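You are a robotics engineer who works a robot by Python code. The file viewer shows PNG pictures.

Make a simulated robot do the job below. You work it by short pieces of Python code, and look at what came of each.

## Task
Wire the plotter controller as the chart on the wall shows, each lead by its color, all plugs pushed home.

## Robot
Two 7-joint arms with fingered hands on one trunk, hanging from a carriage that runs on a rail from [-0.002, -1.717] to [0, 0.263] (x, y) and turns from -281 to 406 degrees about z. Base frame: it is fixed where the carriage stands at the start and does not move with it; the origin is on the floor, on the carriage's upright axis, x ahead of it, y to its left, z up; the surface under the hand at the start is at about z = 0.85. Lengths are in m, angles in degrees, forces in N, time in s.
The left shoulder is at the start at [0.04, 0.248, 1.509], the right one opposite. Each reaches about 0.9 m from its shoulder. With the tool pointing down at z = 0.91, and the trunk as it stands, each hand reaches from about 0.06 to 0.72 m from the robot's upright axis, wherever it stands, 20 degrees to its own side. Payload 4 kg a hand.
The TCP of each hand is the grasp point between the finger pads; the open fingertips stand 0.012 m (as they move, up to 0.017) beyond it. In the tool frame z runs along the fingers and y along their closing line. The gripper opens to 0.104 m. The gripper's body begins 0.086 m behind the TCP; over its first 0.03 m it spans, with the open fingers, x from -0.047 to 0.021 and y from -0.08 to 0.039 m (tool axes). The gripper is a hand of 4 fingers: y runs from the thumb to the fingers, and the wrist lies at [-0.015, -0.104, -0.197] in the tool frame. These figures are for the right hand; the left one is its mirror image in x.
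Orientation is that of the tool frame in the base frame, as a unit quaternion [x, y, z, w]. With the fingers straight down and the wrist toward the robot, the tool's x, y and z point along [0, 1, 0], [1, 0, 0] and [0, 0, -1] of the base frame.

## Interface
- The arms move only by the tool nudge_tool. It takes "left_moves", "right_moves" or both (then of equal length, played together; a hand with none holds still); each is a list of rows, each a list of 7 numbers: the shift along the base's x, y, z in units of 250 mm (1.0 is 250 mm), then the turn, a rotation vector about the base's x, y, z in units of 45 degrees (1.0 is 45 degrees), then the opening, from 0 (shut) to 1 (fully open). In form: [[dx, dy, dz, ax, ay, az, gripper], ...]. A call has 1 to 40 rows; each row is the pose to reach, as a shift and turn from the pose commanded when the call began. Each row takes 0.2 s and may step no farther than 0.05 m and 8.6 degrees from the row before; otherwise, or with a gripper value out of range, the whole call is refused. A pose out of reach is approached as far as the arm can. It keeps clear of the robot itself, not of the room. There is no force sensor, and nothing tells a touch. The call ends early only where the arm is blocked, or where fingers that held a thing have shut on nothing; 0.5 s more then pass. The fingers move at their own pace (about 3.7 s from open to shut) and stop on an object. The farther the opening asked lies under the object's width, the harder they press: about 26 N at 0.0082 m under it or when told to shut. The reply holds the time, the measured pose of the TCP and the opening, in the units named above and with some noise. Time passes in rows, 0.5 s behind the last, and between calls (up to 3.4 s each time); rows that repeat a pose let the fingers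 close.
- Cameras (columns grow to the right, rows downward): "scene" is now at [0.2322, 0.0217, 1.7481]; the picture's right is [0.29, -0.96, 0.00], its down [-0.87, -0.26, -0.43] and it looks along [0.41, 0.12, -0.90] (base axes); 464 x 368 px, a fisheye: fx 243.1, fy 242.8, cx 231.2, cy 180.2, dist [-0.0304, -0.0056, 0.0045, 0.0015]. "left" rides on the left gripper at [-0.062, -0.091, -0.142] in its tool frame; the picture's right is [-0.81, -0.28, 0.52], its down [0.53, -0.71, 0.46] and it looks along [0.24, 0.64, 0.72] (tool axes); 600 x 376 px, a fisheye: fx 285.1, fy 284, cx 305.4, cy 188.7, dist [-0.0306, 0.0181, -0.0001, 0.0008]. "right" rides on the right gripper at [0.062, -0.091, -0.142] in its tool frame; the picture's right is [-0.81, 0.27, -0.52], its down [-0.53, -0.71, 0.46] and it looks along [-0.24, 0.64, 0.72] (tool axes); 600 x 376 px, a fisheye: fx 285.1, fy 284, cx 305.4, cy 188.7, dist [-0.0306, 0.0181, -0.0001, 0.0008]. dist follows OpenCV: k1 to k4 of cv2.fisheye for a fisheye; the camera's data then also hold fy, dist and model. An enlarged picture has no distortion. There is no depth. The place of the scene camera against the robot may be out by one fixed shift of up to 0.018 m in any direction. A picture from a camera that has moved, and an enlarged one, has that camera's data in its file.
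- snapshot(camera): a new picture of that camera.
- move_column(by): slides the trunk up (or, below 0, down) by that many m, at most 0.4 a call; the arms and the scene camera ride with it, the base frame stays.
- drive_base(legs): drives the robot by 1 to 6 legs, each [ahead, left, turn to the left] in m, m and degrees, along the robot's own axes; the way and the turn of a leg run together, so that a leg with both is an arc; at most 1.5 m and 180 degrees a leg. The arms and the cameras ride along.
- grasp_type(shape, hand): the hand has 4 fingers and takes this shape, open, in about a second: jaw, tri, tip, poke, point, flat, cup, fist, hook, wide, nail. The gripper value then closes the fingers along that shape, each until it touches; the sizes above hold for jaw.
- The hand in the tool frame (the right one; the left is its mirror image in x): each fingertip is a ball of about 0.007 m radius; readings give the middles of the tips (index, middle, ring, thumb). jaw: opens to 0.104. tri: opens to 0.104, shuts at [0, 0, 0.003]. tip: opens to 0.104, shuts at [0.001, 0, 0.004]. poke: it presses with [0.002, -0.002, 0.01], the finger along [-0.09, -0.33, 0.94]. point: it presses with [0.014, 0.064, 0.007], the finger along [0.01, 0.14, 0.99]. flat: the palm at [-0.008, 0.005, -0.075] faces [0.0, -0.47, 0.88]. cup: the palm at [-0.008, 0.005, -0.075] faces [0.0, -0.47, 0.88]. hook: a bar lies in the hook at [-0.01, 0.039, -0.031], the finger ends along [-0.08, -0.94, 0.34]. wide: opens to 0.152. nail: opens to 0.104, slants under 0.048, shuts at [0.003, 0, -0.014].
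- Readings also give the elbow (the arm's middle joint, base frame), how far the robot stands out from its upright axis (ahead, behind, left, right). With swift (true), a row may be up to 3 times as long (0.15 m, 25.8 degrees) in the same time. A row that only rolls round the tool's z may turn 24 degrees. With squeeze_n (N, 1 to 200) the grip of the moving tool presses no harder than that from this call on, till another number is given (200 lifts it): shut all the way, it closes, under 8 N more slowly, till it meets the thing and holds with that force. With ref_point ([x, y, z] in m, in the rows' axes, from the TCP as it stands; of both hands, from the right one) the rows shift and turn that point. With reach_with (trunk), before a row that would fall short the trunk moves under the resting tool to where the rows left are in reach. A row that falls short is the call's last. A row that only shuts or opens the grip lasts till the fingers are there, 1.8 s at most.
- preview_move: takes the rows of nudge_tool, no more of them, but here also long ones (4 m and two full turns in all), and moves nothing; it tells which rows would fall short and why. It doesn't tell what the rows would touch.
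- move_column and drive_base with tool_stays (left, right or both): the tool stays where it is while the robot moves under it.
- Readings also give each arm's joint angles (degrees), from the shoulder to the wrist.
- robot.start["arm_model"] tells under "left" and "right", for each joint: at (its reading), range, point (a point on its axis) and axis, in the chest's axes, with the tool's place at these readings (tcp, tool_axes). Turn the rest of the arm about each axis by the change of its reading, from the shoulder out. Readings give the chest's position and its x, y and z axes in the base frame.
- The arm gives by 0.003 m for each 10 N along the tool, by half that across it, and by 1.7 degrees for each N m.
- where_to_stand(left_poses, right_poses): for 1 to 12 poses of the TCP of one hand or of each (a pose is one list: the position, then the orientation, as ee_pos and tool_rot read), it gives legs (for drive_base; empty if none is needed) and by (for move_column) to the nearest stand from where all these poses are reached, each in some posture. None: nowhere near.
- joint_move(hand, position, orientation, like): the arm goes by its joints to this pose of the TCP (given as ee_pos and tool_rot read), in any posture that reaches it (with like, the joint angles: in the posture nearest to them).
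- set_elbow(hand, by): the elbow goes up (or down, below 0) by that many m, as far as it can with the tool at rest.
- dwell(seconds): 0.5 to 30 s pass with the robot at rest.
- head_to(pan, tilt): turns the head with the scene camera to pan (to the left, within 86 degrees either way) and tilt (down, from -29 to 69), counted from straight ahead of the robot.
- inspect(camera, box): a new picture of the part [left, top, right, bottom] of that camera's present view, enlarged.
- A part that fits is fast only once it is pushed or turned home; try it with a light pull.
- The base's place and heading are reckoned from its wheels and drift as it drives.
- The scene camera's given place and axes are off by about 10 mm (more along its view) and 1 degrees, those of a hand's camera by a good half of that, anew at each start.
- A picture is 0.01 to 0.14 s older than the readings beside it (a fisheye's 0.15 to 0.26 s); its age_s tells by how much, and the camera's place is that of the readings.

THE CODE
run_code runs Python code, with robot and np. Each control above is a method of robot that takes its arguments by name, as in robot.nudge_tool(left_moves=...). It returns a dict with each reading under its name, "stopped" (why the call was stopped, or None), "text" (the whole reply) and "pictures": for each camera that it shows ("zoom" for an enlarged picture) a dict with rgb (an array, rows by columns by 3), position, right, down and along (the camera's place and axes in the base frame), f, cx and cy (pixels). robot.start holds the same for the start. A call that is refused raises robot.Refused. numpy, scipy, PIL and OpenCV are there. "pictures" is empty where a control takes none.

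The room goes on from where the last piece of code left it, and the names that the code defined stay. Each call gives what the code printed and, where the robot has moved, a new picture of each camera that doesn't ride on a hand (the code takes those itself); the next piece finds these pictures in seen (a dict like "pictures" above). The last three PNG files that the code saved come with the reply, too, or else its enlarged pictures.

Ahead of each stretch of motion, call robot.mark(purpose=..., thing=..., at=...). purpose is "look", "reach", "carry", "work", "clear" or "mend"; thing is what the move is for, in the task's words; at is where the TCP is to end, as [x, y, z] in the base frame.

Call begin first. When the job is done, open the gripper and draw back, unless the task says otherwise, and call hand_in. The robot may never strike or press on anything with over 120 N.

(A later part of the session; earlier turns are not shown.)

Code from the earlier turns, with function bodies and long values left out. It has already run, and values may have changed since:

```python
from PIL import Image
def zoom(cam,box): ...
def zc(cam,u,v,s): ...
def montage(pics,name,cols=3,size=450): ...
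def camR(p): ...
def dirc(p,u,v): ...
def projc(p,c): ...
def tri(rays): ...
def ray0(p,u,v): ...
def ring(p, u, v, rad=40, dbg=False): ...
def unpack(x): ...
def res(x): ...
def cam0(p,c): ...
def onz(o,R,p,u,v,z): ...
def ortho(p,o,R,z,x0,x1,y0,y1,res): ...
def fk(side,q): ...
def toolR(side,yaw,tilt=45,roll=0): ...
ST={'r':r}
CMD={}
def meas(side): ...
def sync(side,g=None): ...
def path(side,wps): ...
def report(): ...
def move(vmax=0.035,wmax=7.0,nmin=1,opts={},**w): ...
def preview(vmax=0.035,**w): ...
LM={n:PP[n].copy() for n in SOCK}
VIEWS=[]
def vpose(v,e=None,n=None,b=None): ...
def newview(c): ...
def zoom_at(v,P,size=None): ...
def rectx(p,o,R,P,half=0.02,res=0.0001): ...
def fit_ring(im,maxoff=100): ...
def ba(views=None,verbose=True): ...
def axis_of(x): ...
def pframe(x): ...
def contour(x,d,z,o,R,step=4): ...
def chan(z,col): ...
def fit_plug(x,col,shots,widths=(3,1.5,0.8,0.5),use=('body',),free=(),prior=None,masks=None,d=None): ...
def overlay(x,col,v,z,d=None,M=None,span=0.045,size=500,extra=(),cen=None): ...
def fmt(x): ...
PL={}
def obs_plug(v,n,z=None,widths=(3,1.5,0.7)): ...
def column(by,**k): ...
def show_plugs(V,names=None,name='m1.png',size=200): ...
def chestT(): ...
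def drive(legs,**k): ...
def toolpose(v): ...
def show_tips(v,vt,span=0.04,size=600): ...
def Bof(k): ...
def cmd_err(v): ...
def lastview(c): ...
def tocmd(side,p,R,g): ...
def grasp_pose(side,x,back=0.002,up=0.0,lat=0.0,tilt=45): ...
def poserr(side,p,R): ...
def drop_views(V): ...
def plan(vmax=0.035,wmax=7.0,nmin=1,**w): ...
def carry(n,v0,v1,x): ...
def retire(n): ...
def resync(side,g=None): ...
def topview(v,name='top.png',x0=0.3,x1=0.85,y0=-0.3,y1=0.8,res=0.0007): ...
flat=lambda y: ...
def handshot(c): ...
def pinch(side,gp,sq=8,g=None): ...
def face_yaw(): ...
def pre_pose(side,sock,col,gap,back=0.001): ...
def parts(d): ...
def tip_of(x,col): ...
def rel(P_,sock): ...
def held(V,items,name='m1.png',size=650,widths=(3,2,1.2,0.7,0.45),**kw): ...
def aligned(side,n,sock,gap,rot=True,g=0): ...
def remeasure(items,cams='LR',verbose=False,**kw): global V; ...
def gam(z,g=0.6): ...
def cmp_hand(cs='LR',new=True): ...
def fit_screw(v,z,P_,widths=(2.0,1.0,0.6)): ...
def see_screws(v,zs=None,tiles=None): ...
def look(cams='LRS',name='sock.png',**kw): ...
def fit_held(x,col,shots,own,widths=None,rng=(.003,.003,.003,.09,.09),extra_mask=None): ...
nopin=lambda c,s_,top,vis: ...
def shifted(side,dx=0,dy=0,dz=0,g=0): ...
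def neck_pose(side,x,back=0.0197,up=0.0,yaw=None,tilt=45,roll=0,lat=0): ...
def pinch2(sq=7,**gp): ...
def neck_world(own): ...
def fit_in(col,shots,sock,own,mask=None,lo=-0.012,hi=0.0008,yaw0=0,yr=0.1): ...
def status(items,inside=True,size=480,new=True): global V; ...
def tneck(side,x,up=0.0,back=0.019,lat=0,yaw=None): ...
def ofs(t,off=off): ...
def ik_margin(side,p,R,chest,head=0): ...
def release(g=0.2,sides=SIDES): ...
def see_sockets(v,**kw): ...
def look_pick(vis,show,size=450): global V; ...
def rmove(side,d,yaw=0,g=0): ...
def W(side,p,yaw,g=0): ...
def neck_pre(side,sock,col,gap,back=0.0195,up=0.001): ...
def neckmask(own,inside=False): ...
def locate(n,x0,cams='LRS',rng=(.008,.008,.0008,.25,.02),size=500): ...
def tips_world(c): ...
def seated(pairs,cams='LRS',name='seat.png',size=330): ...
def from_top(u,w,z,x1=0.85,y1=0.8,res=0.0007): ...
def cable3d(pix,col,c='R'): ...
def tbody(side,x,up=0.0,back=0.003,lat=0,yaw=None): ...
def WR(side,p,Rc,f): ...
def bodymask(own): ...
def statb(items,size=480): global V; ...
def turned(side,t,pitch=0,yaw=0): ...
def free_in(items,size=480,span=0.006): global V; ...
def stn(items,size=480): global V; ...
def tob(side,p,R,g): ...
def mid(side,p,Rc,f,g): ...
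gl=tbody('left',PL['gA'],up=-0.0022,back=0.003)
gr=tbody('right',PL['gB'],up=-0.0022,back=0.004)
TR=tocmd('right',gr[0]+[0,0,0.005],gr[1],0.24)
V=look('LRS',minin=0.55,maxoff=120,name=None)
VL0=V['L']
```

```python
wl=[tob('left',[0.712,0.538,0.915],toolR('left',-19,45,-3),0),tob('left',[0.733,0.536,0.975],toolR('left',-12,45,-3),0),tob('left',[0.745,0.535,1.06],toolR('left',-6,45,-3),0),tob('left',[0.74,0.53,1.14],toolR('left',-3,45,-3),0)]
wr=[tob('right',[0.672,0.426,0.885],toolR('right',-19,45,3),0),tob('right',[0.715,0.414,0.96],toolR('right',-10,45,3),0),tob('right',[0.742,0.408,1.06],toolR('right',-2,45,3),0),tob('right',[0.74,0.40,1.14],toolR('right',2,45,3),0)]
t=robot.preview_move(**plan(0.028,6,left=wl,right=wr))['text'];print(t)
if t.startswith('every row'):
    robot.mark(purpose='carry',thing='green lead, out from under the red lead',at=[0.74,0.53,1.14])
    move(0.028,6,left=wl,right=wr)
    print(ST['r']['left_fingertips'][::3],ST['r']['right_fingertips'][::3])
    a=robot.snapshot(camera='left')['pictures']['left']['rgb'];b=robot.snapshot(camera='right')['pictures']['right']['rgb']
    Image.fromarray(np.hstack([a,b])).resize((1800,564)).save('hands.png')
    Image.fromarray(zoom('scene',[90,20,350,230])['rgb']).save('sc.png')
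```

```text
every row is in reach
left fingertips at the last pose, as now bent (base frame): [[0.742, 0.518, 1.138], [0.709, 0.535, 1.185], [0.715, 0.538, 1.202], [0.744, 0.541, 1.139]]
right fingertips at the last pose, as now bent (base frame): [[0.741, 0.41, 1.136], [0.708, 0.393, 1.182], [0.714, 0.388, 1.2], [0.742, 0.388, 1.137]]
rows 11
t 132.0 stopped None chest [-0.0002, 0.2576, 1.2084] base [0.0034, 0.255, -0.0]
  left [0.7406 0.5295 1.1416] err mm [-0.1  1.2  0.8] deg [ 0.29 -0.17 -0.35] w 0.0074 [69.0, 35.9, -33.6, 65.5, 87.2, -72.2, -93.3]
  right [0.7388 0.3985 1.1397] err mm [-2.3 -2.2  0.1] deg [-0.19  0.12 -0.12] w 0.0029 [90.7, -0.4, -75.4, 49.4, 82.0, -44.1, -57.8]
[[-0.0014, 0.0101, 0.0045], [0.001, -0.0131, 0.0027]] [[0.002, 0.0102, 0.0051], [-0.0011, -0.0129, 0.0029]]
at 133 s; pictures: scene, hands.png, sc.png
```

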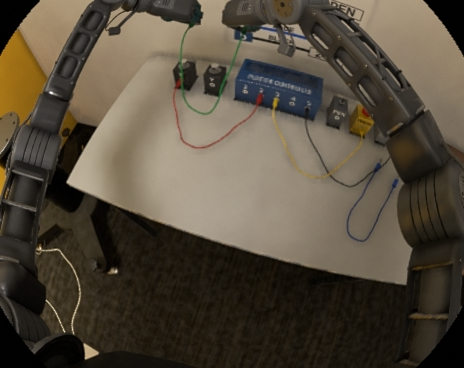

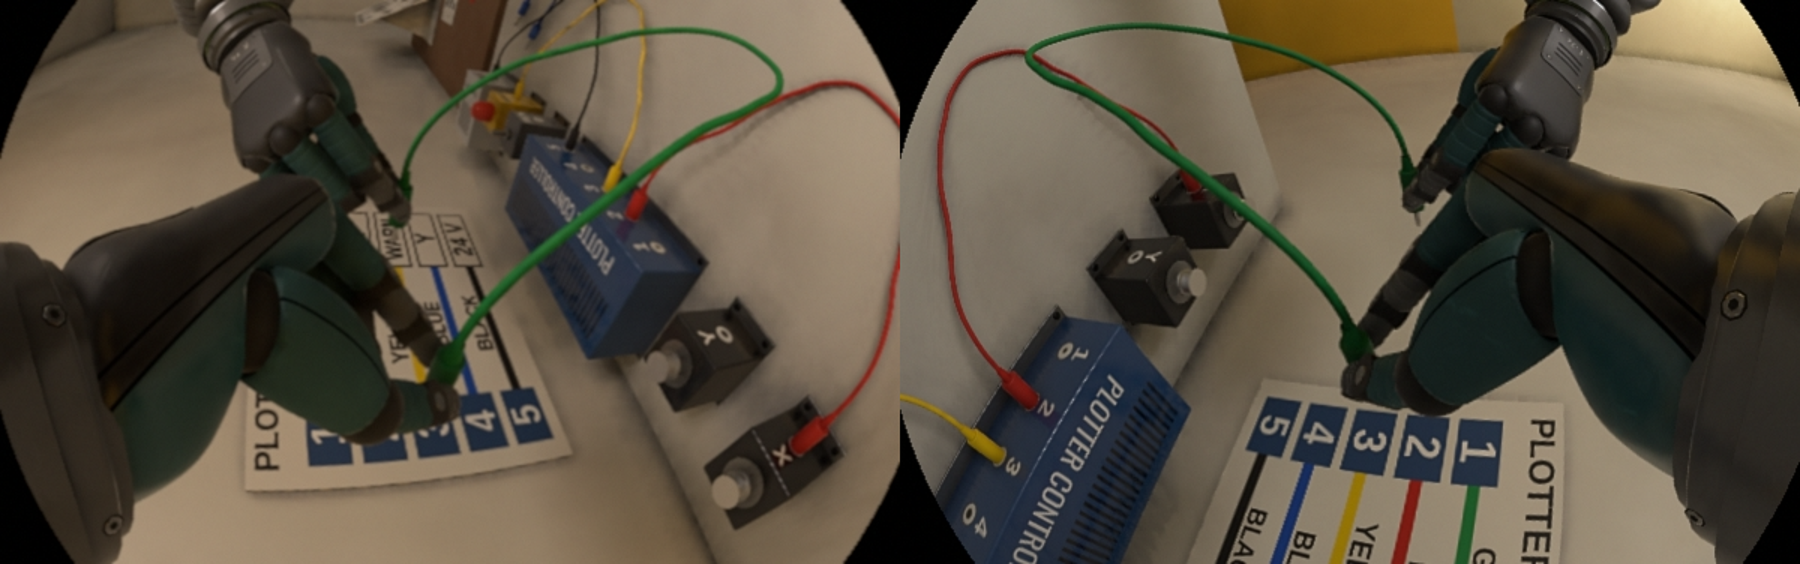

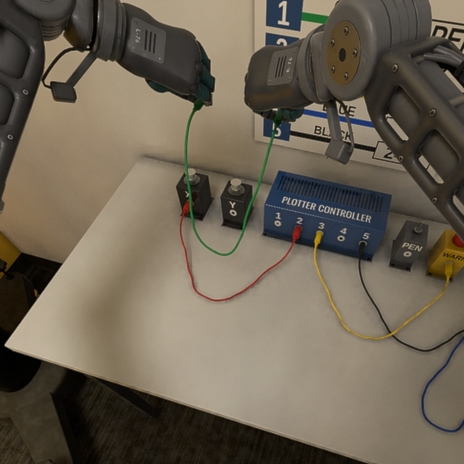

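```python
IT=[('gA','L','1'),('gB','R','PEN')]
PL['gA'][4]=0.12;PL['gB'][4]=0.12
remeasure(IT,rng=(.004,.004,.004,.15,.2),size=480)
```

```text
gA tip [ -4.42 136.16 247.73] front [-17.76 137.23 246.92] yaw -4.6 pitch 3.5 dz 0.15 4.98
    in tool [-0.45 -1.78  5.46] [0.748 0.031 0.663]
gB tip [ -3.19 307.87 246.43] front [-16.56 307.07 245.97] yaw 3.4 pitch 2.0 dz 0.11 5.43
    in tool [-0.48 -1.14  7.03] [-0.732  0.028  0.681]
at 133 s; pictures: sock.png, m1.png
```

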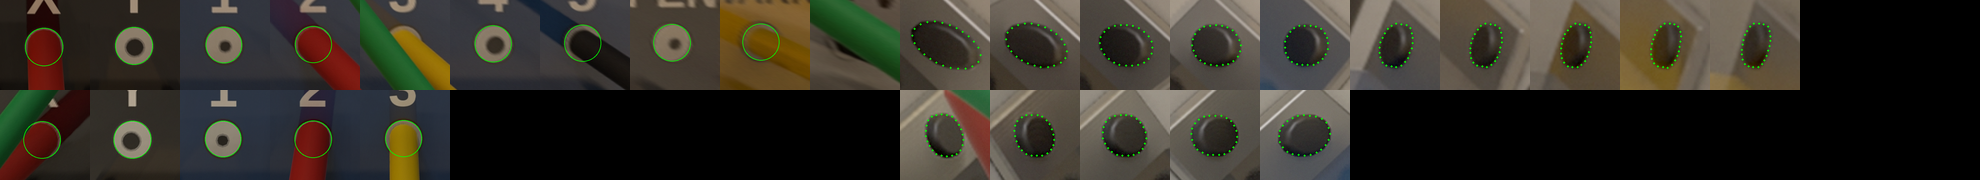

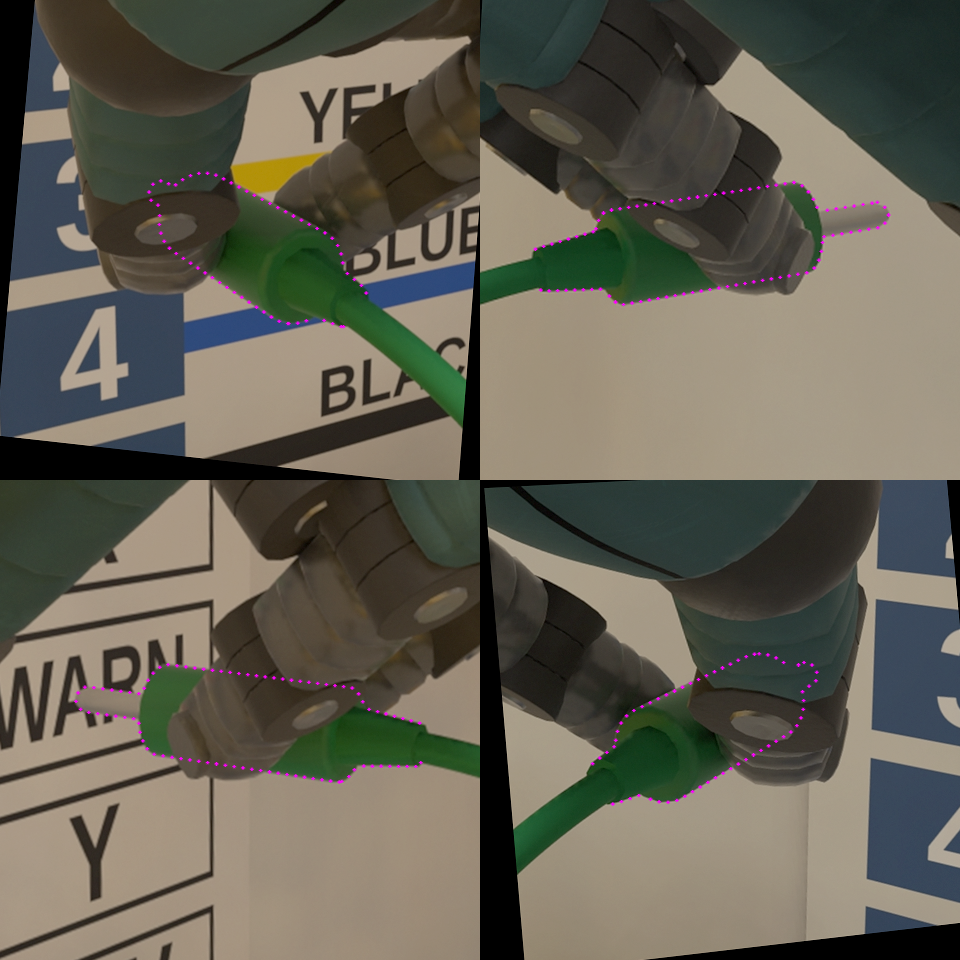

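```python
fl=turned('left',aligned('left','gA','1',0.009),0,-3);fr_=turned('right',aligned('right','gB','PEN',0.009),0,3)
wl=[WR('left',[0.675,0.47,1.125],fl[1],0.3),WR('left',[0.62,0.40,1.06],fl[1],0.6),WR('left',[0.685,0.394,0.955],fl[1],0.9),fl]
wr=[WR('right',[0.675,0.27,1.125],fr_[1],0.3),WR('right',[0.62,0.13,1.06],fr_[1],0.6),WR('right',[0.685,0.094,0.955],fr_[1],0.9),fr_]
t=robot.preview_move(**plan(0.034,6,left=wl,right=wr))['text'];print(t)
if t.startswith('every row'):
    robot.mark(purpose='carry',thing='green lead to sockets 1 and PEN',at=list(map(float,fl[0])))
    move(0.034,6,left=wl,right=wr)
    print(ST['r']['left_fingertips'][::3],ST['r']['right_fingertips'][::3])
    remeasure(IT,rng=(.004,.004,.004,.15,.15),size=480)
```

```text
every row is in reach
left fingertips at the last pose, as now bent (base frame): [[0.738, 0.38, 0.892], [0.707, 0.396, 0.941], [0.714, 0.399, 0.957], [0.739, 0.403, 0.893]]
right fingertips at the last pose, as now bent (base frame): [[0.735, 0.103, 0.89], [0.702, 0.087, 0.939], [0.709, 0.084, 0.955], [0.735, 0.08, 0.892]]
rows 18
t 137.3 stopped None chest [0.0004, 0.2581, 1.2086] base [0.0034, 0.255, -0.0]
  left [0.7348 0.3902 0.8957] err mm [-1.3  0.4  0.8] deg [-0.18 -0.49 -0.35] w 0.0054 [50.1, 25.0, -43.4, 65.8, 78.3, -47.9, -92.7]
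  right [0.7315 0.0954 0.8946] err mm [-3.3  0.7  0.3] deg [ 0.03 -0.22  0.15] w 0.006 [64.0, 37.3, -73.0, 67.9, 104.9, -33.4, -97.1]
[[-0.0005, 0.0104, 0.0053], [0.0021, -0.0118, 0.0028]] [[0.002, 0.0102, 0.0051], [-0.0014, -0.0117, 0.0029]]
gA tip [-9.52 -2.12  0.19] front [-22.92  -1.91   0.07] yaw -0.9 pitch 0.5 dz 0.16 5.15
    in tool [-0.42 -1.03  6.11] [ 0.751 -0.005  0.661]
gB tip [-10.06   2.08   0.33] front [-23.45   1.57   0.24] yaw 2.2 pitch 0.4 dz -0.02 5.01
    in tool [-0.68 -0.93  6.29] [-0.734  0.008  0.679]
at 137 s; pictures: scene, sock.png, m1.png
```

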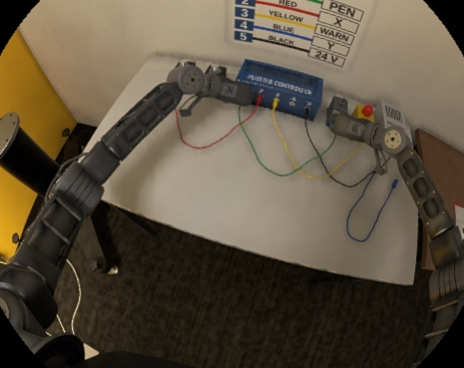

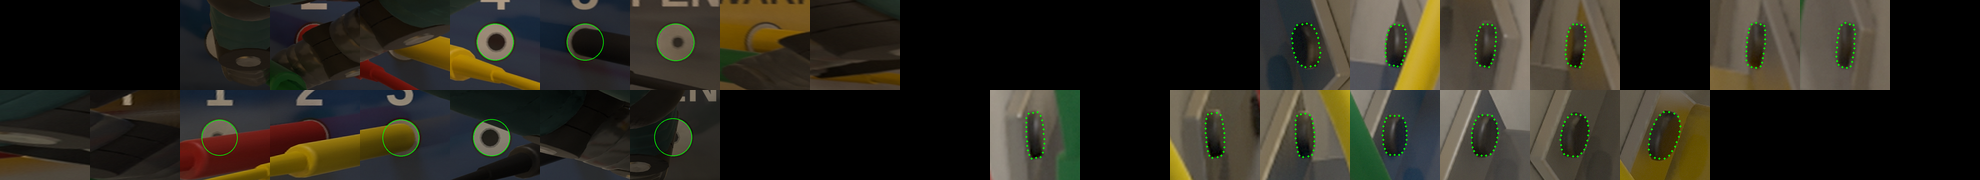

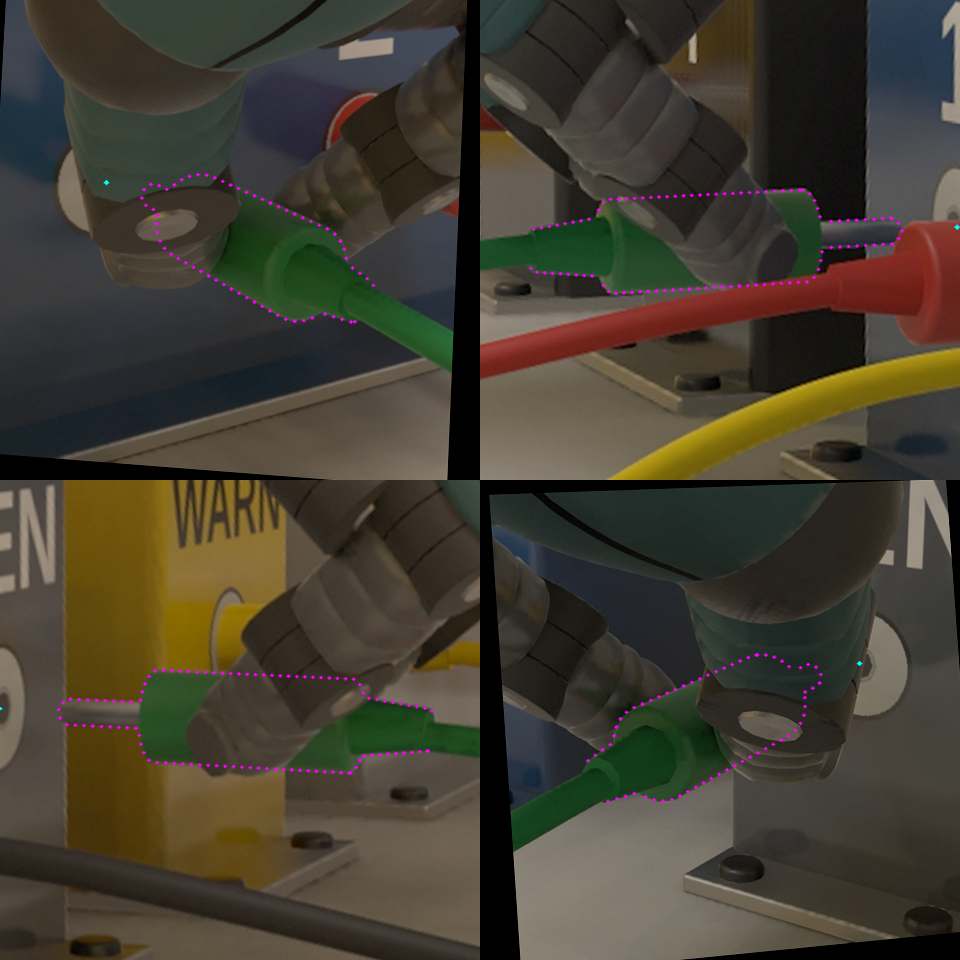

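```python
fl=aligned('left','gA','1',0.0015);fr_=aligned('right','gB','PEN',0.0015)
robot.mark(purpose='work',thing='start the green plugs into sockets 1 and PEN',at=list(map(float,fl[0]+[0.008,0,0])))
move(0.005,3,3,left=[fl],right=[fr_])
remeasure(IT,rng=(.002,.002,.002,.06,.06),size=480)
```

```text
rows 3
t 138.3 stopped None chest [0.0006, 0.258, 1.2086] base [0.0034, 0.255, -0.0]
  left [0.7434 0.3913 0.8957] err mm [-0.8 -0.1  0.7] deg [ 0.15  0.1  -0.2 ] w 0.0054 [51.7, 23.6, -43.6, 62.7, 78.0, -48.5, -92.4]
  right [0.7411 0.0931 0.8952] err mm [-2.3 -0.7  1. ] deg [-0.23 -0.19  0.13] w 0.006 [65.0, 36.1, -73.8, 66.2, 103.0, -32.5, -93.7]
gA tip [-1.41  0.79 -0.74] front [-14.81   0.79  -0.65] yaw -0.0 pitch -0.4 dz 0.19 4.67
    in tool [-0.69 -1.59  5.24] [ 0.752 -0.003  0.66 ]
gB tip [-0.22  0.07 -0.25] front [-13.62   0.12  -0.18] yaw -0.2 pitch -0.3 dz -0.00 5.07
    in tool [-0.8  -0.75  6.62] [-0.731  0.005  0.682]
at 138 s; pictures: scene, sock.png, m1.png
```

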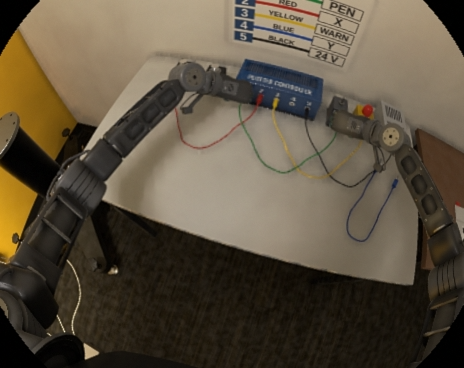

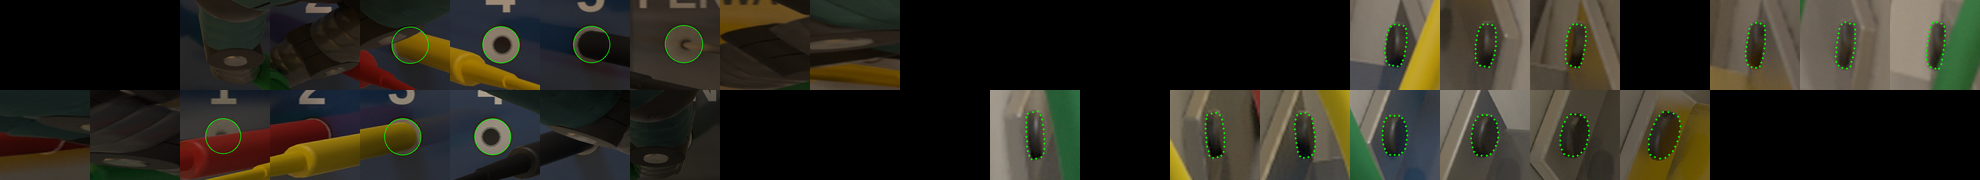

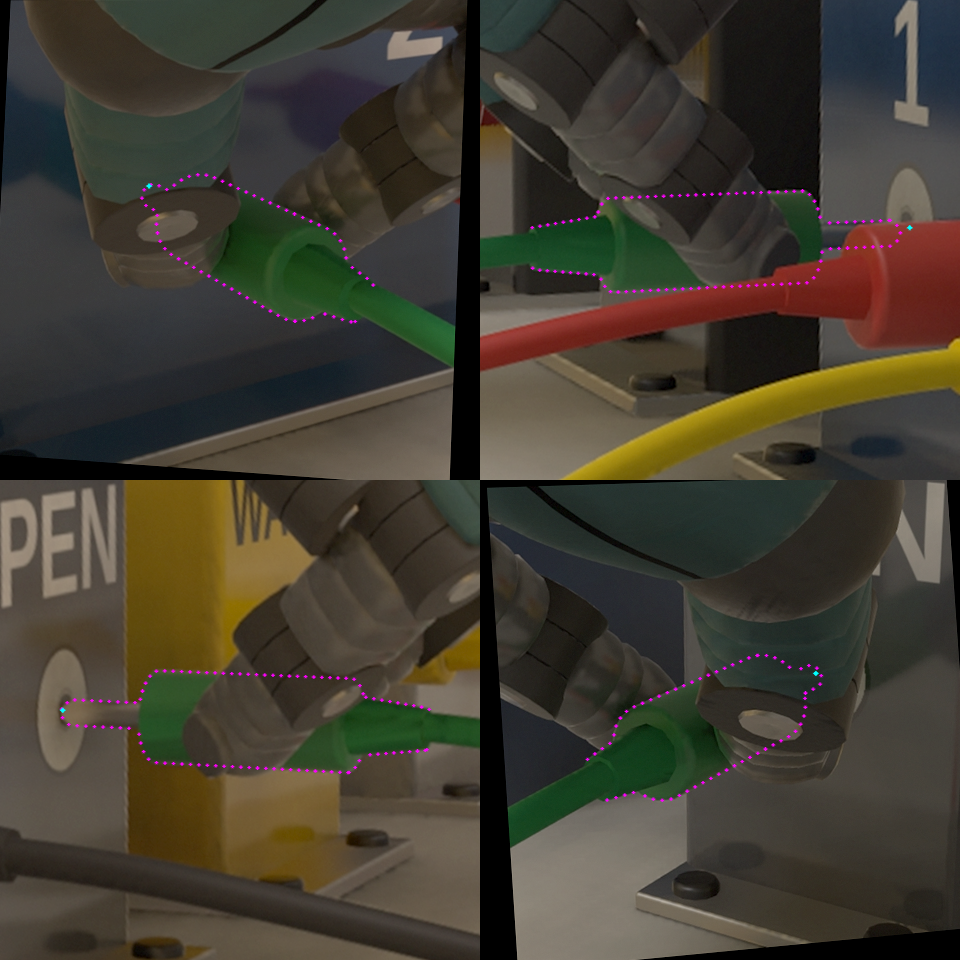

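```python
for i in range(2): remeasure(IT,cams='LRS',rng=(.002,.002,.002,.06,.06),size=480)
tl_=[]
for n,own,sock in IT:
    v=V['S'];z=zoom_at(v,PL[n][:3],44);tl_.append(overlay(PL[n],'g',v,z,span=0.04,size=700,extra=[LM[sock]]))
montage(tl_,'m2.png',2,700)
for c in 'LR': print(c,np.round(cmd_err(V[c])[0]*1e3,1),list(V[c]['obs']))
print([np.round(cmd_err(v)[0]*1e3,1) for v in VIEWS[-16:] if v['c']=='L'])
```

```text
gA tip [-1.46  0.84 -0.73] front [-14.86   0.83  -0.64] yaw 0.0 pitch -0.4 dz 0.22 4.66
    in tool [-0.65 -1.64  5.11] [ 0.752 -0.004  0.659]
gB tip [-0.22  0.03 -0.26] front [-13.62   0.09  -0.19] yaw -0.3 pitch -0.3 dz 0.04 5.03
    in tool [-0.86 -0.81  6.51] [-0.731  0.004  0.682]
gA tip [-1.4   0.8  -0.78] front [-14.8    0.85  -0.68] yaw -0.2 pitch -0.4 dz 0.22 4.75
    in tool [-0.48 -1.33  5.38] [ 0.751 -0.     0.66 ]
gB tip [-0.26  0.08 -0.24] front [-13.66   0.12  -0.18] yaw -0.2 pitch -0.3 dz 0.09 5.02
    in tool [-0.85 -0.89  6.35] [-0.731  0.006  0.682]
L [-0.6  1.  -0.4] ['4', 'PEN', 's3l', 's3r', 'sPENl', 'sPENr', 'sWARNr', 's24l', 's24r']
R [-1.4 -0.4  0.6] ['1', '4', 'sXr', 'sYr', 's3l', 's3r', 'sPENl', 'sPENr', 'sWARNl']
[array([-0.5,  1.6, -0.6]), array([-0.1,  1.3,  0. ]), array([-1.3,  0.5,  0.3]), array([-0.4,  0.7, -0.5]), array([-0.4,  0.7, -0.5]), array([-0.6,  1. , -0.4])]
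at 138 s; pictures: sock.png, m1.png, m2.png
```

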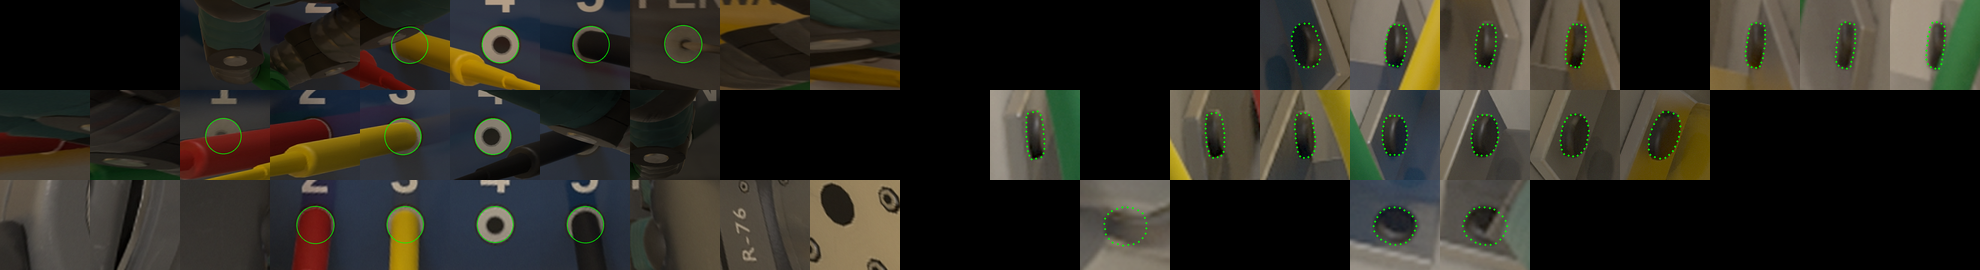

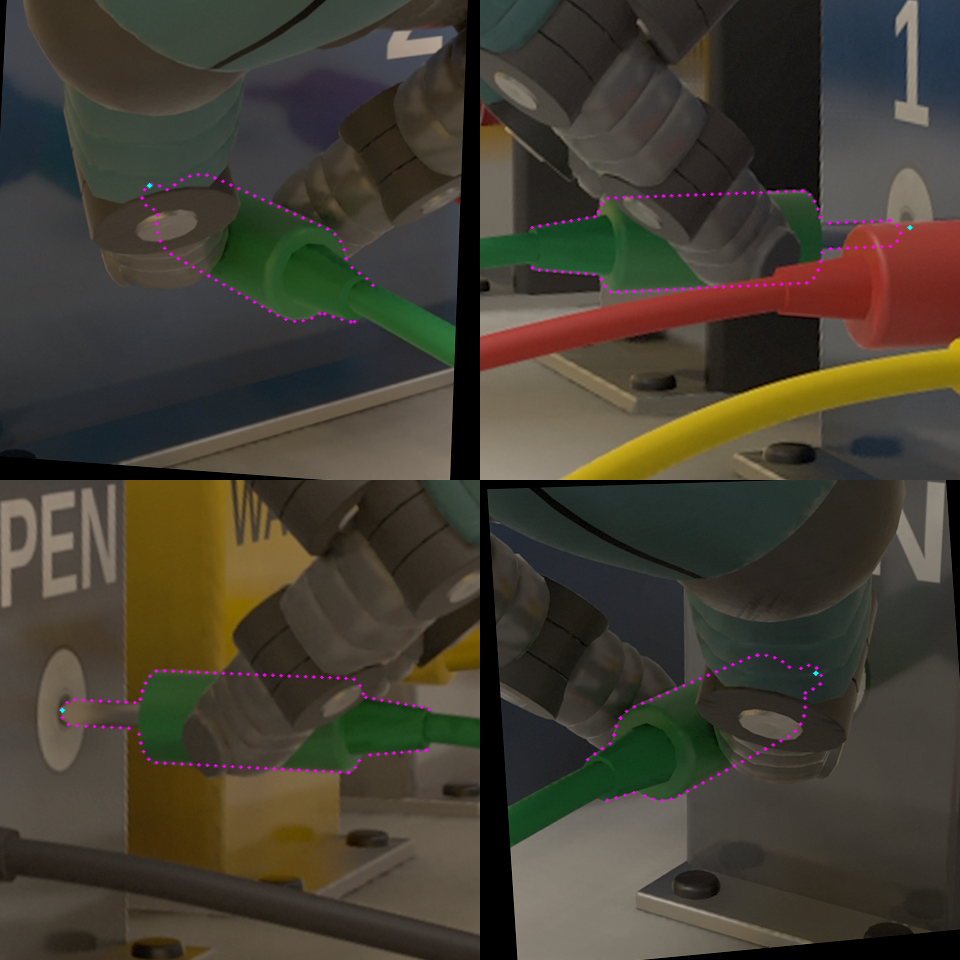

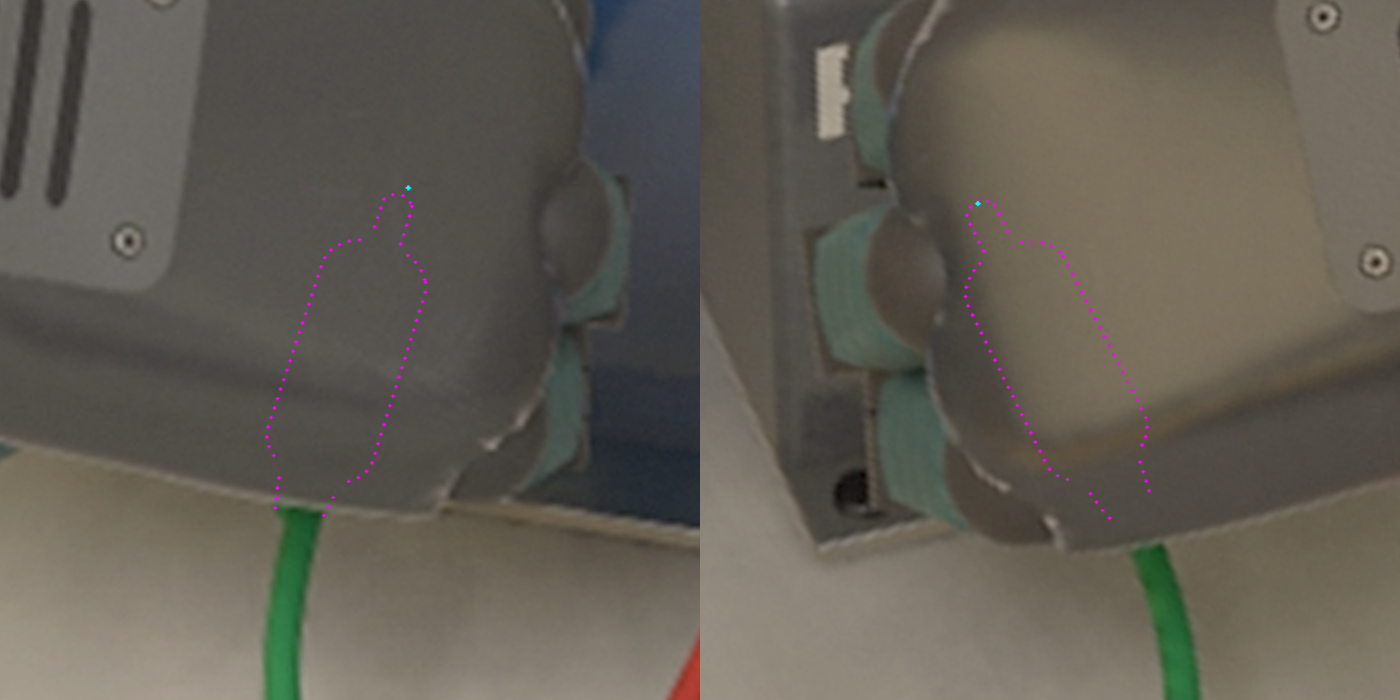

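```python
move(0.003,3,1,left=[shifted('left',0.6,-0.7,0.8),shifted('left',10.5,-0.8,1.5)],right=[shifted('right',0.4,0,0.3),shifted('right',9.5,-0.1,0.9)])
statb(IT)
```

```text
rows 5
t 139.8 stopped None chest [-0.0009, 0.2568, 1.2095] base [0.0034, 0.255, -0.0]
  left [0.7522 0.3909 0.8959] err mm [-2.5  0.3 -0.6] deg [ 0.01  0.24 -0.5 ] w 0.0071 [53.2, 21.9, -43.3, 59.1, 78.7, -48.9, -94.3]
  right [0.748  0.0925 0.8953] err mm [-4.9 -1.2  0.2] deg [-0.23  0.17  0.14] w 0.0041 [65.1, 34.3, -72.6, 63.0, 104.2, -34.0, -96.1]
[[-0.0005, 0.0096, 0.0042], [0.0002, -0.0125, 0.0032]] [[0.002, 0.0102, 0.0051], [0.0, -0.0117, 0.0032]]
gA tip [4.01 0.49 0.49] front [-9.36 -0.12 -0.09] yaw 2.6 pitch 2.5 4.36 | centre [-23.33  -0.75  -0.7 ] fingers [-22.7    0.15   1.51] | give [-4.1  0.9 -1.3]
gB tip [ 5.19 -0.33  0.18] front [-8.2  -0.32 -0.27] yaw -0.0 pitch 1.9 5.3 | centre [-22.19  -0.31  -0.75] fingers [-24.22  -0.01   0.24] | give [-4.6 -0.6 -0.3]
at 140 s; pictures: scene, m1.png
```

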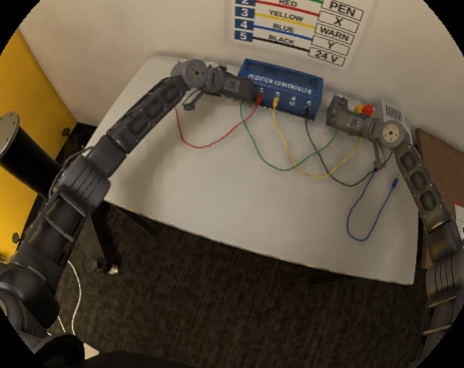

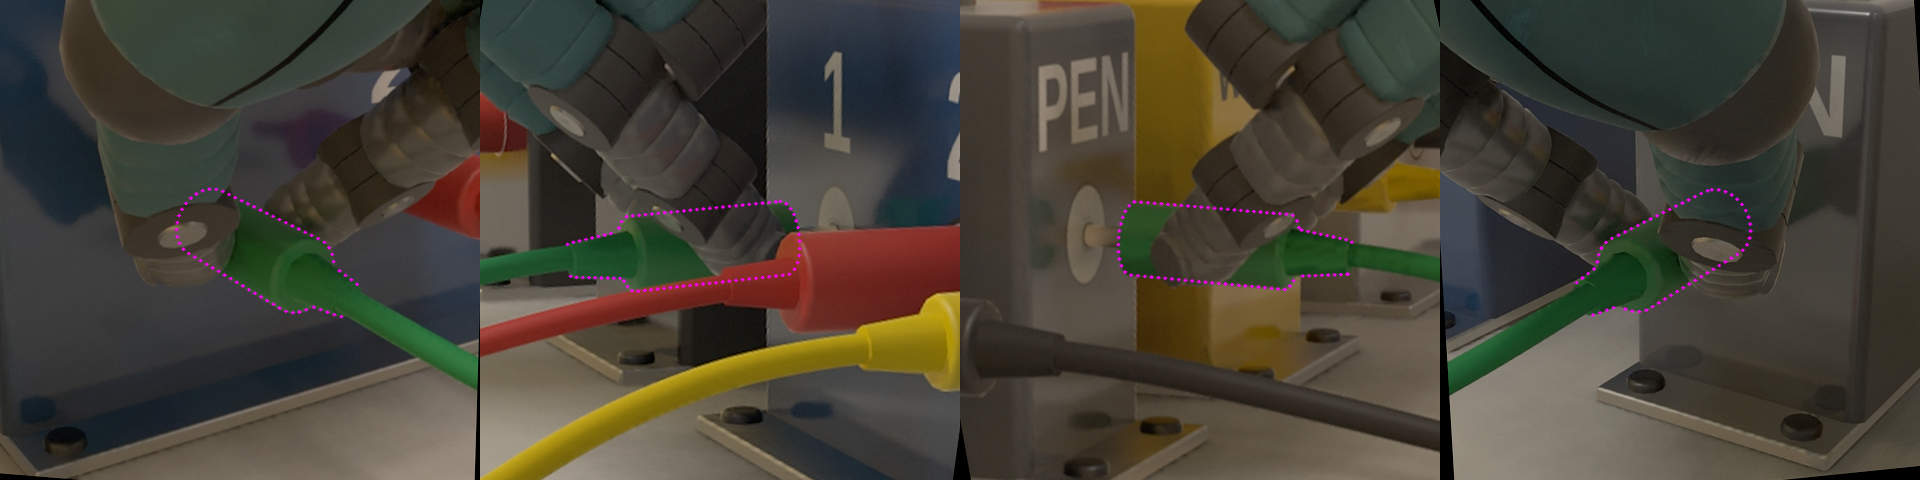

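```python
move(0.002,3,2,left=[shifted('left',3,0.5,1.5)],right=[shifted('right',3.5,0.1,1.5)])
statb(IT)
```

```text
rows 2
t 140.6 stopped None chest [-0.0014, 0.2569, 1.2095] base [0.0034, 0.255, -0.0]
  left [0.7542 0.3917 0.8977] err mm [-3.5  0.6 -0.3] deg [ 0.08  0.21 -0.35] w 0.0067 [53.8, 21.4, -43.2, 57.9, 78.9, -49.1, -94.8]
  right [0.7504 0.0929 0.8939] err mm [-6.  -0.9 -2.7] deg [-0.08  0.32  0.08] w 0.0045 [65.2, 33.7, -72.3, 61.8, 104.5, -34.5, -96.8]
[[-0.0005, 0.0096, 0.0042], [0.0002, -0.0125, 0.0032]] [[0.0008, 0.0106, 0.0039], [0.0, -0.0117, 0.0032]]
gA tip [6.9  0.24 0.28] front [-6.5   0.23  0.6 ] yaw 0.0 pitch -1.4 4.58 | centre [-20.5    0.23   0.94] fingers [-19.02   0.17   2.86] | give [-3.5  0.4 -1.4]
gB tip [ 7.59 -0.32  0.2 ] front [-5.8  -0.46 -0.22] yaw 0.6 pitch 1.8 5.27 | centre [-19.79  -0.61  -0.67] fingers [-21.11  -0.11   1.1 ] | give [-5.1 -1.  -1.7]
at 141 s; pictures: scene, m1.png
```

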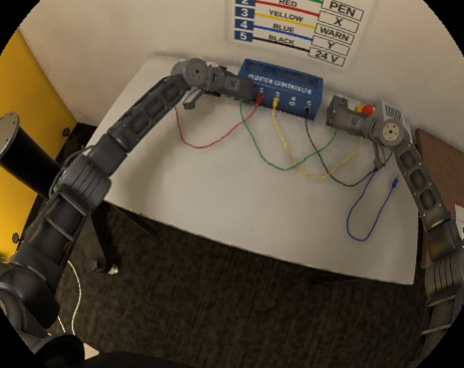

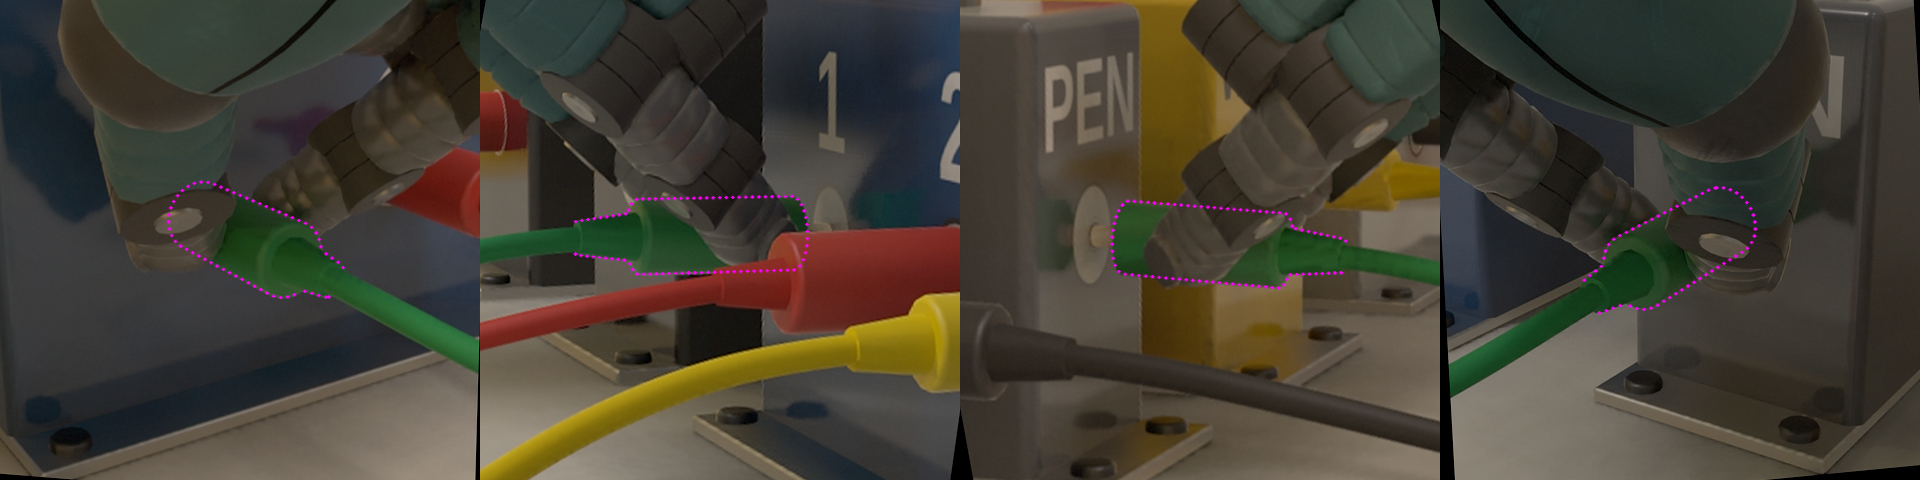

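```python
robot.mark(purpose='work',thing='push the green plugs home in 1 and PEN',at=list(map(float,CMD['left'][0]+[0.007,0,0])))
move(0.003,3,3,opts=dict(squeeze_n=10),left=[shifted('left',9,-0.2,0.0)],right=[shifted('right',8.5,0.4,1.3)])
statb(IT)
```

```text
rows 4
t 141.6 stopped None chest [-0.0039, 0.2571, 1.2094] base [0.0034, 0.255, -0.0]
  left [0.7588 0.3916 0.8966] err mm [-7.9  0.8 -1.4] deg [ 0.08  0.46 -0.36] w 0.0068 [54.9, 20.2, -43.0, 55.3, 79.4, -49.4, -96.4]
  right [0.7529 0.0939 0.8937] err mm [-12.   -0.2  -4.2] deg [-0.18  0.54  0.04] w 0.0032 [65.5, 32.3, -71.7, 59.6, 105.0, -35.5, -97.9]
[[-0.0012, 0.0097, 0.0039], [0.0002, -0.0125, 0.0032]] [[0.0014, 0.0093, 0.0043], [0.0, -0.0117, 0.0032]]
gA tip [8.85 0.65 0.63] front [-4.53  0.15  0.18] yaw 2.1 pitch 1.9 4.47 | centre [-18.52  -0.37  -0.3 ] fingers [-16.47  -0.17   1.77] | give [-9.6  0.4 -2.3]
gB tip [ 8.93 -0.68  0.23] front [-4.45 -0.14 -0.24] yaw -2.3 pitch 2.0 5.13 | centre [-18.43   0.43  -0.74] fingers [-18.81   0.39   0.89] | give [-11.1  -0.2  -2.8]
at 142 s; pictures: scene, m1.png
```

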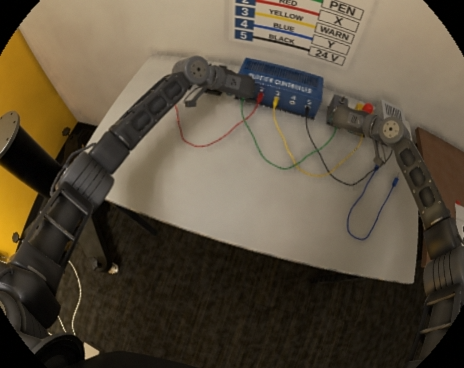

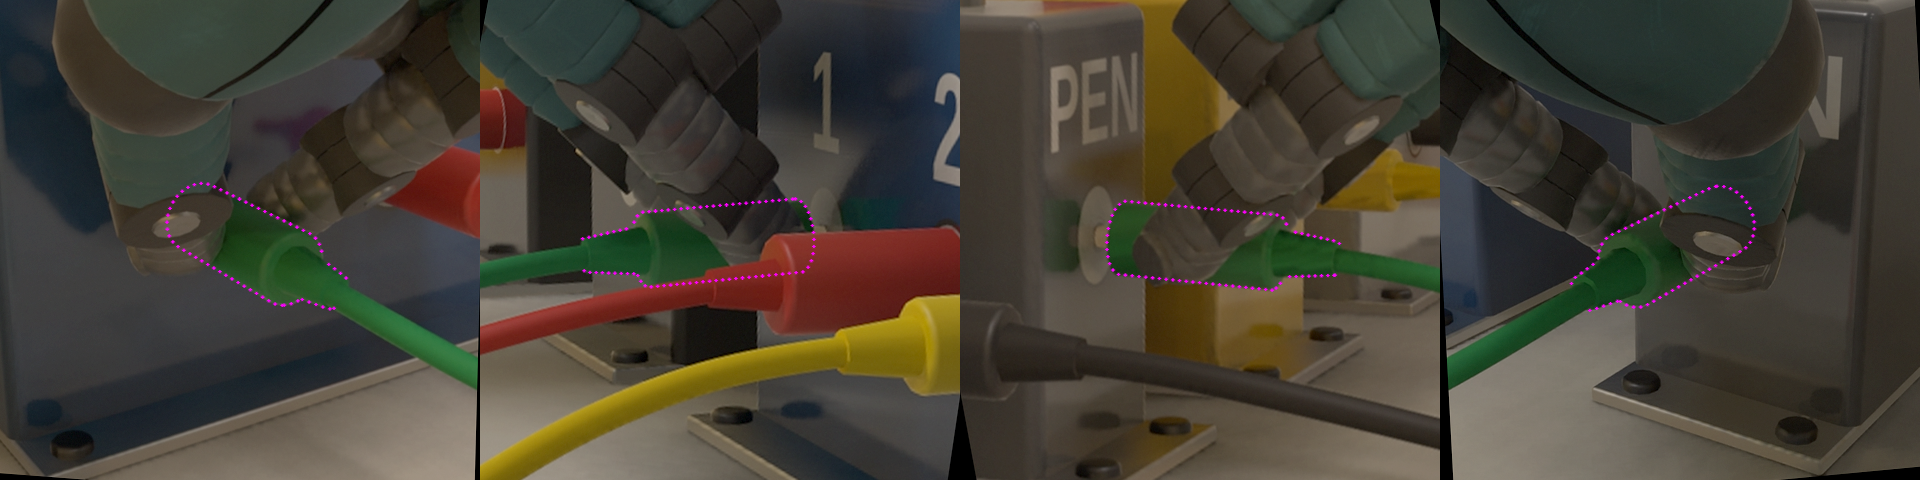

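```python
move(0.001,3,3,left=[shifted('left',1.0,0.3,2.0)],right=[shifted('right',1.0,-0.7,2.3)])
statb(IT)
```

```text
rows 3
t 142.6 stopped None chest [-0.0032, 0.2567, 1.2098] base [0.0034, 0.255, -0.0]
  left [0.7619 0.3913 0.8957] err mm [-5.8  0.2 -4.3] deg [ 0.19  0.46 -0.32] w 0.0068 [55.3, 19.8, -42.9, 54.3, 79.6, -49.5, -96.9]
  right [0.756  0.0931 0.8948] err mm [-9.9 -0.3 -5.4] deg [-0.12  0.53  0.19] w 0.0038 [65.7, 31.9, -71.4, 58.8, 105.2, -35.9, -98.4]
[[-0.0012, 0.0097, 0.0039], [0.0002, -0.0125, 0.0032]] [[0.0014, 0.0093, 0.0043], [0.0, -0.0117, 0.0032]]
gA tip [11.52 -0.17  0.07] front [-1.87 -0.24  0.2 ] yaw 0.3 pitch -0.5 4.5 | centre [-15.87  -0.3    0.32] fingers [-13.55  -0.14   2.74] | give [-7.6  0.1 -3.5]
gB tip [12.94 -0.6   0.04] front [-0.45 -0.19  0.36] yaw -1.8 pitch -1.3 5.01 | centre [-14.44   0.24   0.68] fingers [-15.22   0.19   2.7 ] | give [-8.5  0.3 -3.4]
at 143 s; pictures: scene, m1.png
```

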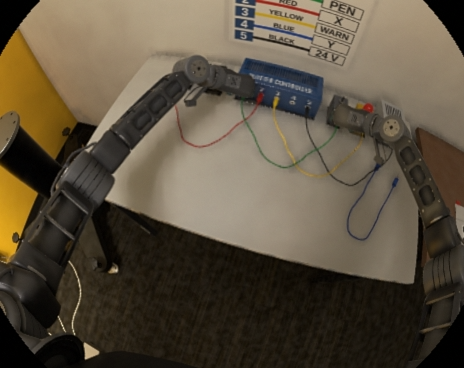

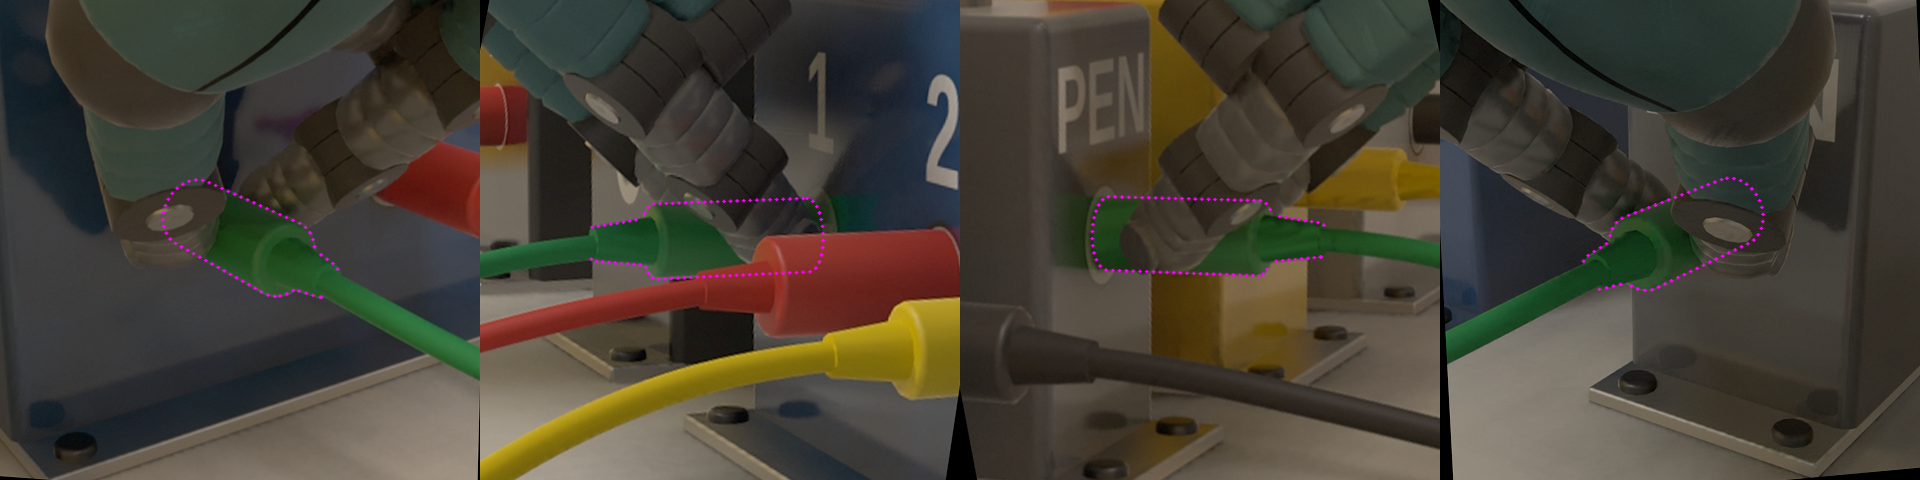

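```python
move(0.002,3,3,left=[shifted('left',4.2,0,0.4)],right=[shifted('right',3.0,-0.3,0.0)])
statb(IT)
```

```text
rows 3
t 143.6 stopped None chest [-0.0038, 0.2579, 1.2102] base [0.0034, 0.255, -0.0]
  left [0.7631 0.3911 0.8981] err mm [-8.8 -0.  -2.3] deg [ 0.23  0.61 -0.43] w 0.0068 [55.8, 19.3, -42.8, 53.1, 79.9, -49.7, -97.7]
  right [0.7577 0.0937 0.8959] err mm [-11.2   0.6  -4.3] deg [-0.05  0.53  0.34] w 0.0054 [65.7, 31.4, -71.1, 57.8, 105.5, -36.4, -99.1]
[[-0.0012, 0.0097, 0.0039], [0.0003, -0.0109, 0.0037]] [[0.0004, 0.0092, 0.0033], [0.0, -0.0117, 0.0032]]
gA tip [13.69  0.66  0.25] front [0.3  0.34 0.26] yaw 1.3 pitch -0.1 4.19 | centre [-13.7    0.01   0.28] fingers [-10.83  -0.83   2.54] | give [-9.3  0.2 -4. ]
gB tip [13.59 -0.65  0.09] front [ 0.19 -0.35  0.26] yaw -1.3 pitch -0.7 4.97 | centre [-13.8   -0.03   0.43] fingers [-14.21  -0.11   2.92] | give [-10.5   0.4  -3.9]
at 144 s; pictures: scene, m1.png
```

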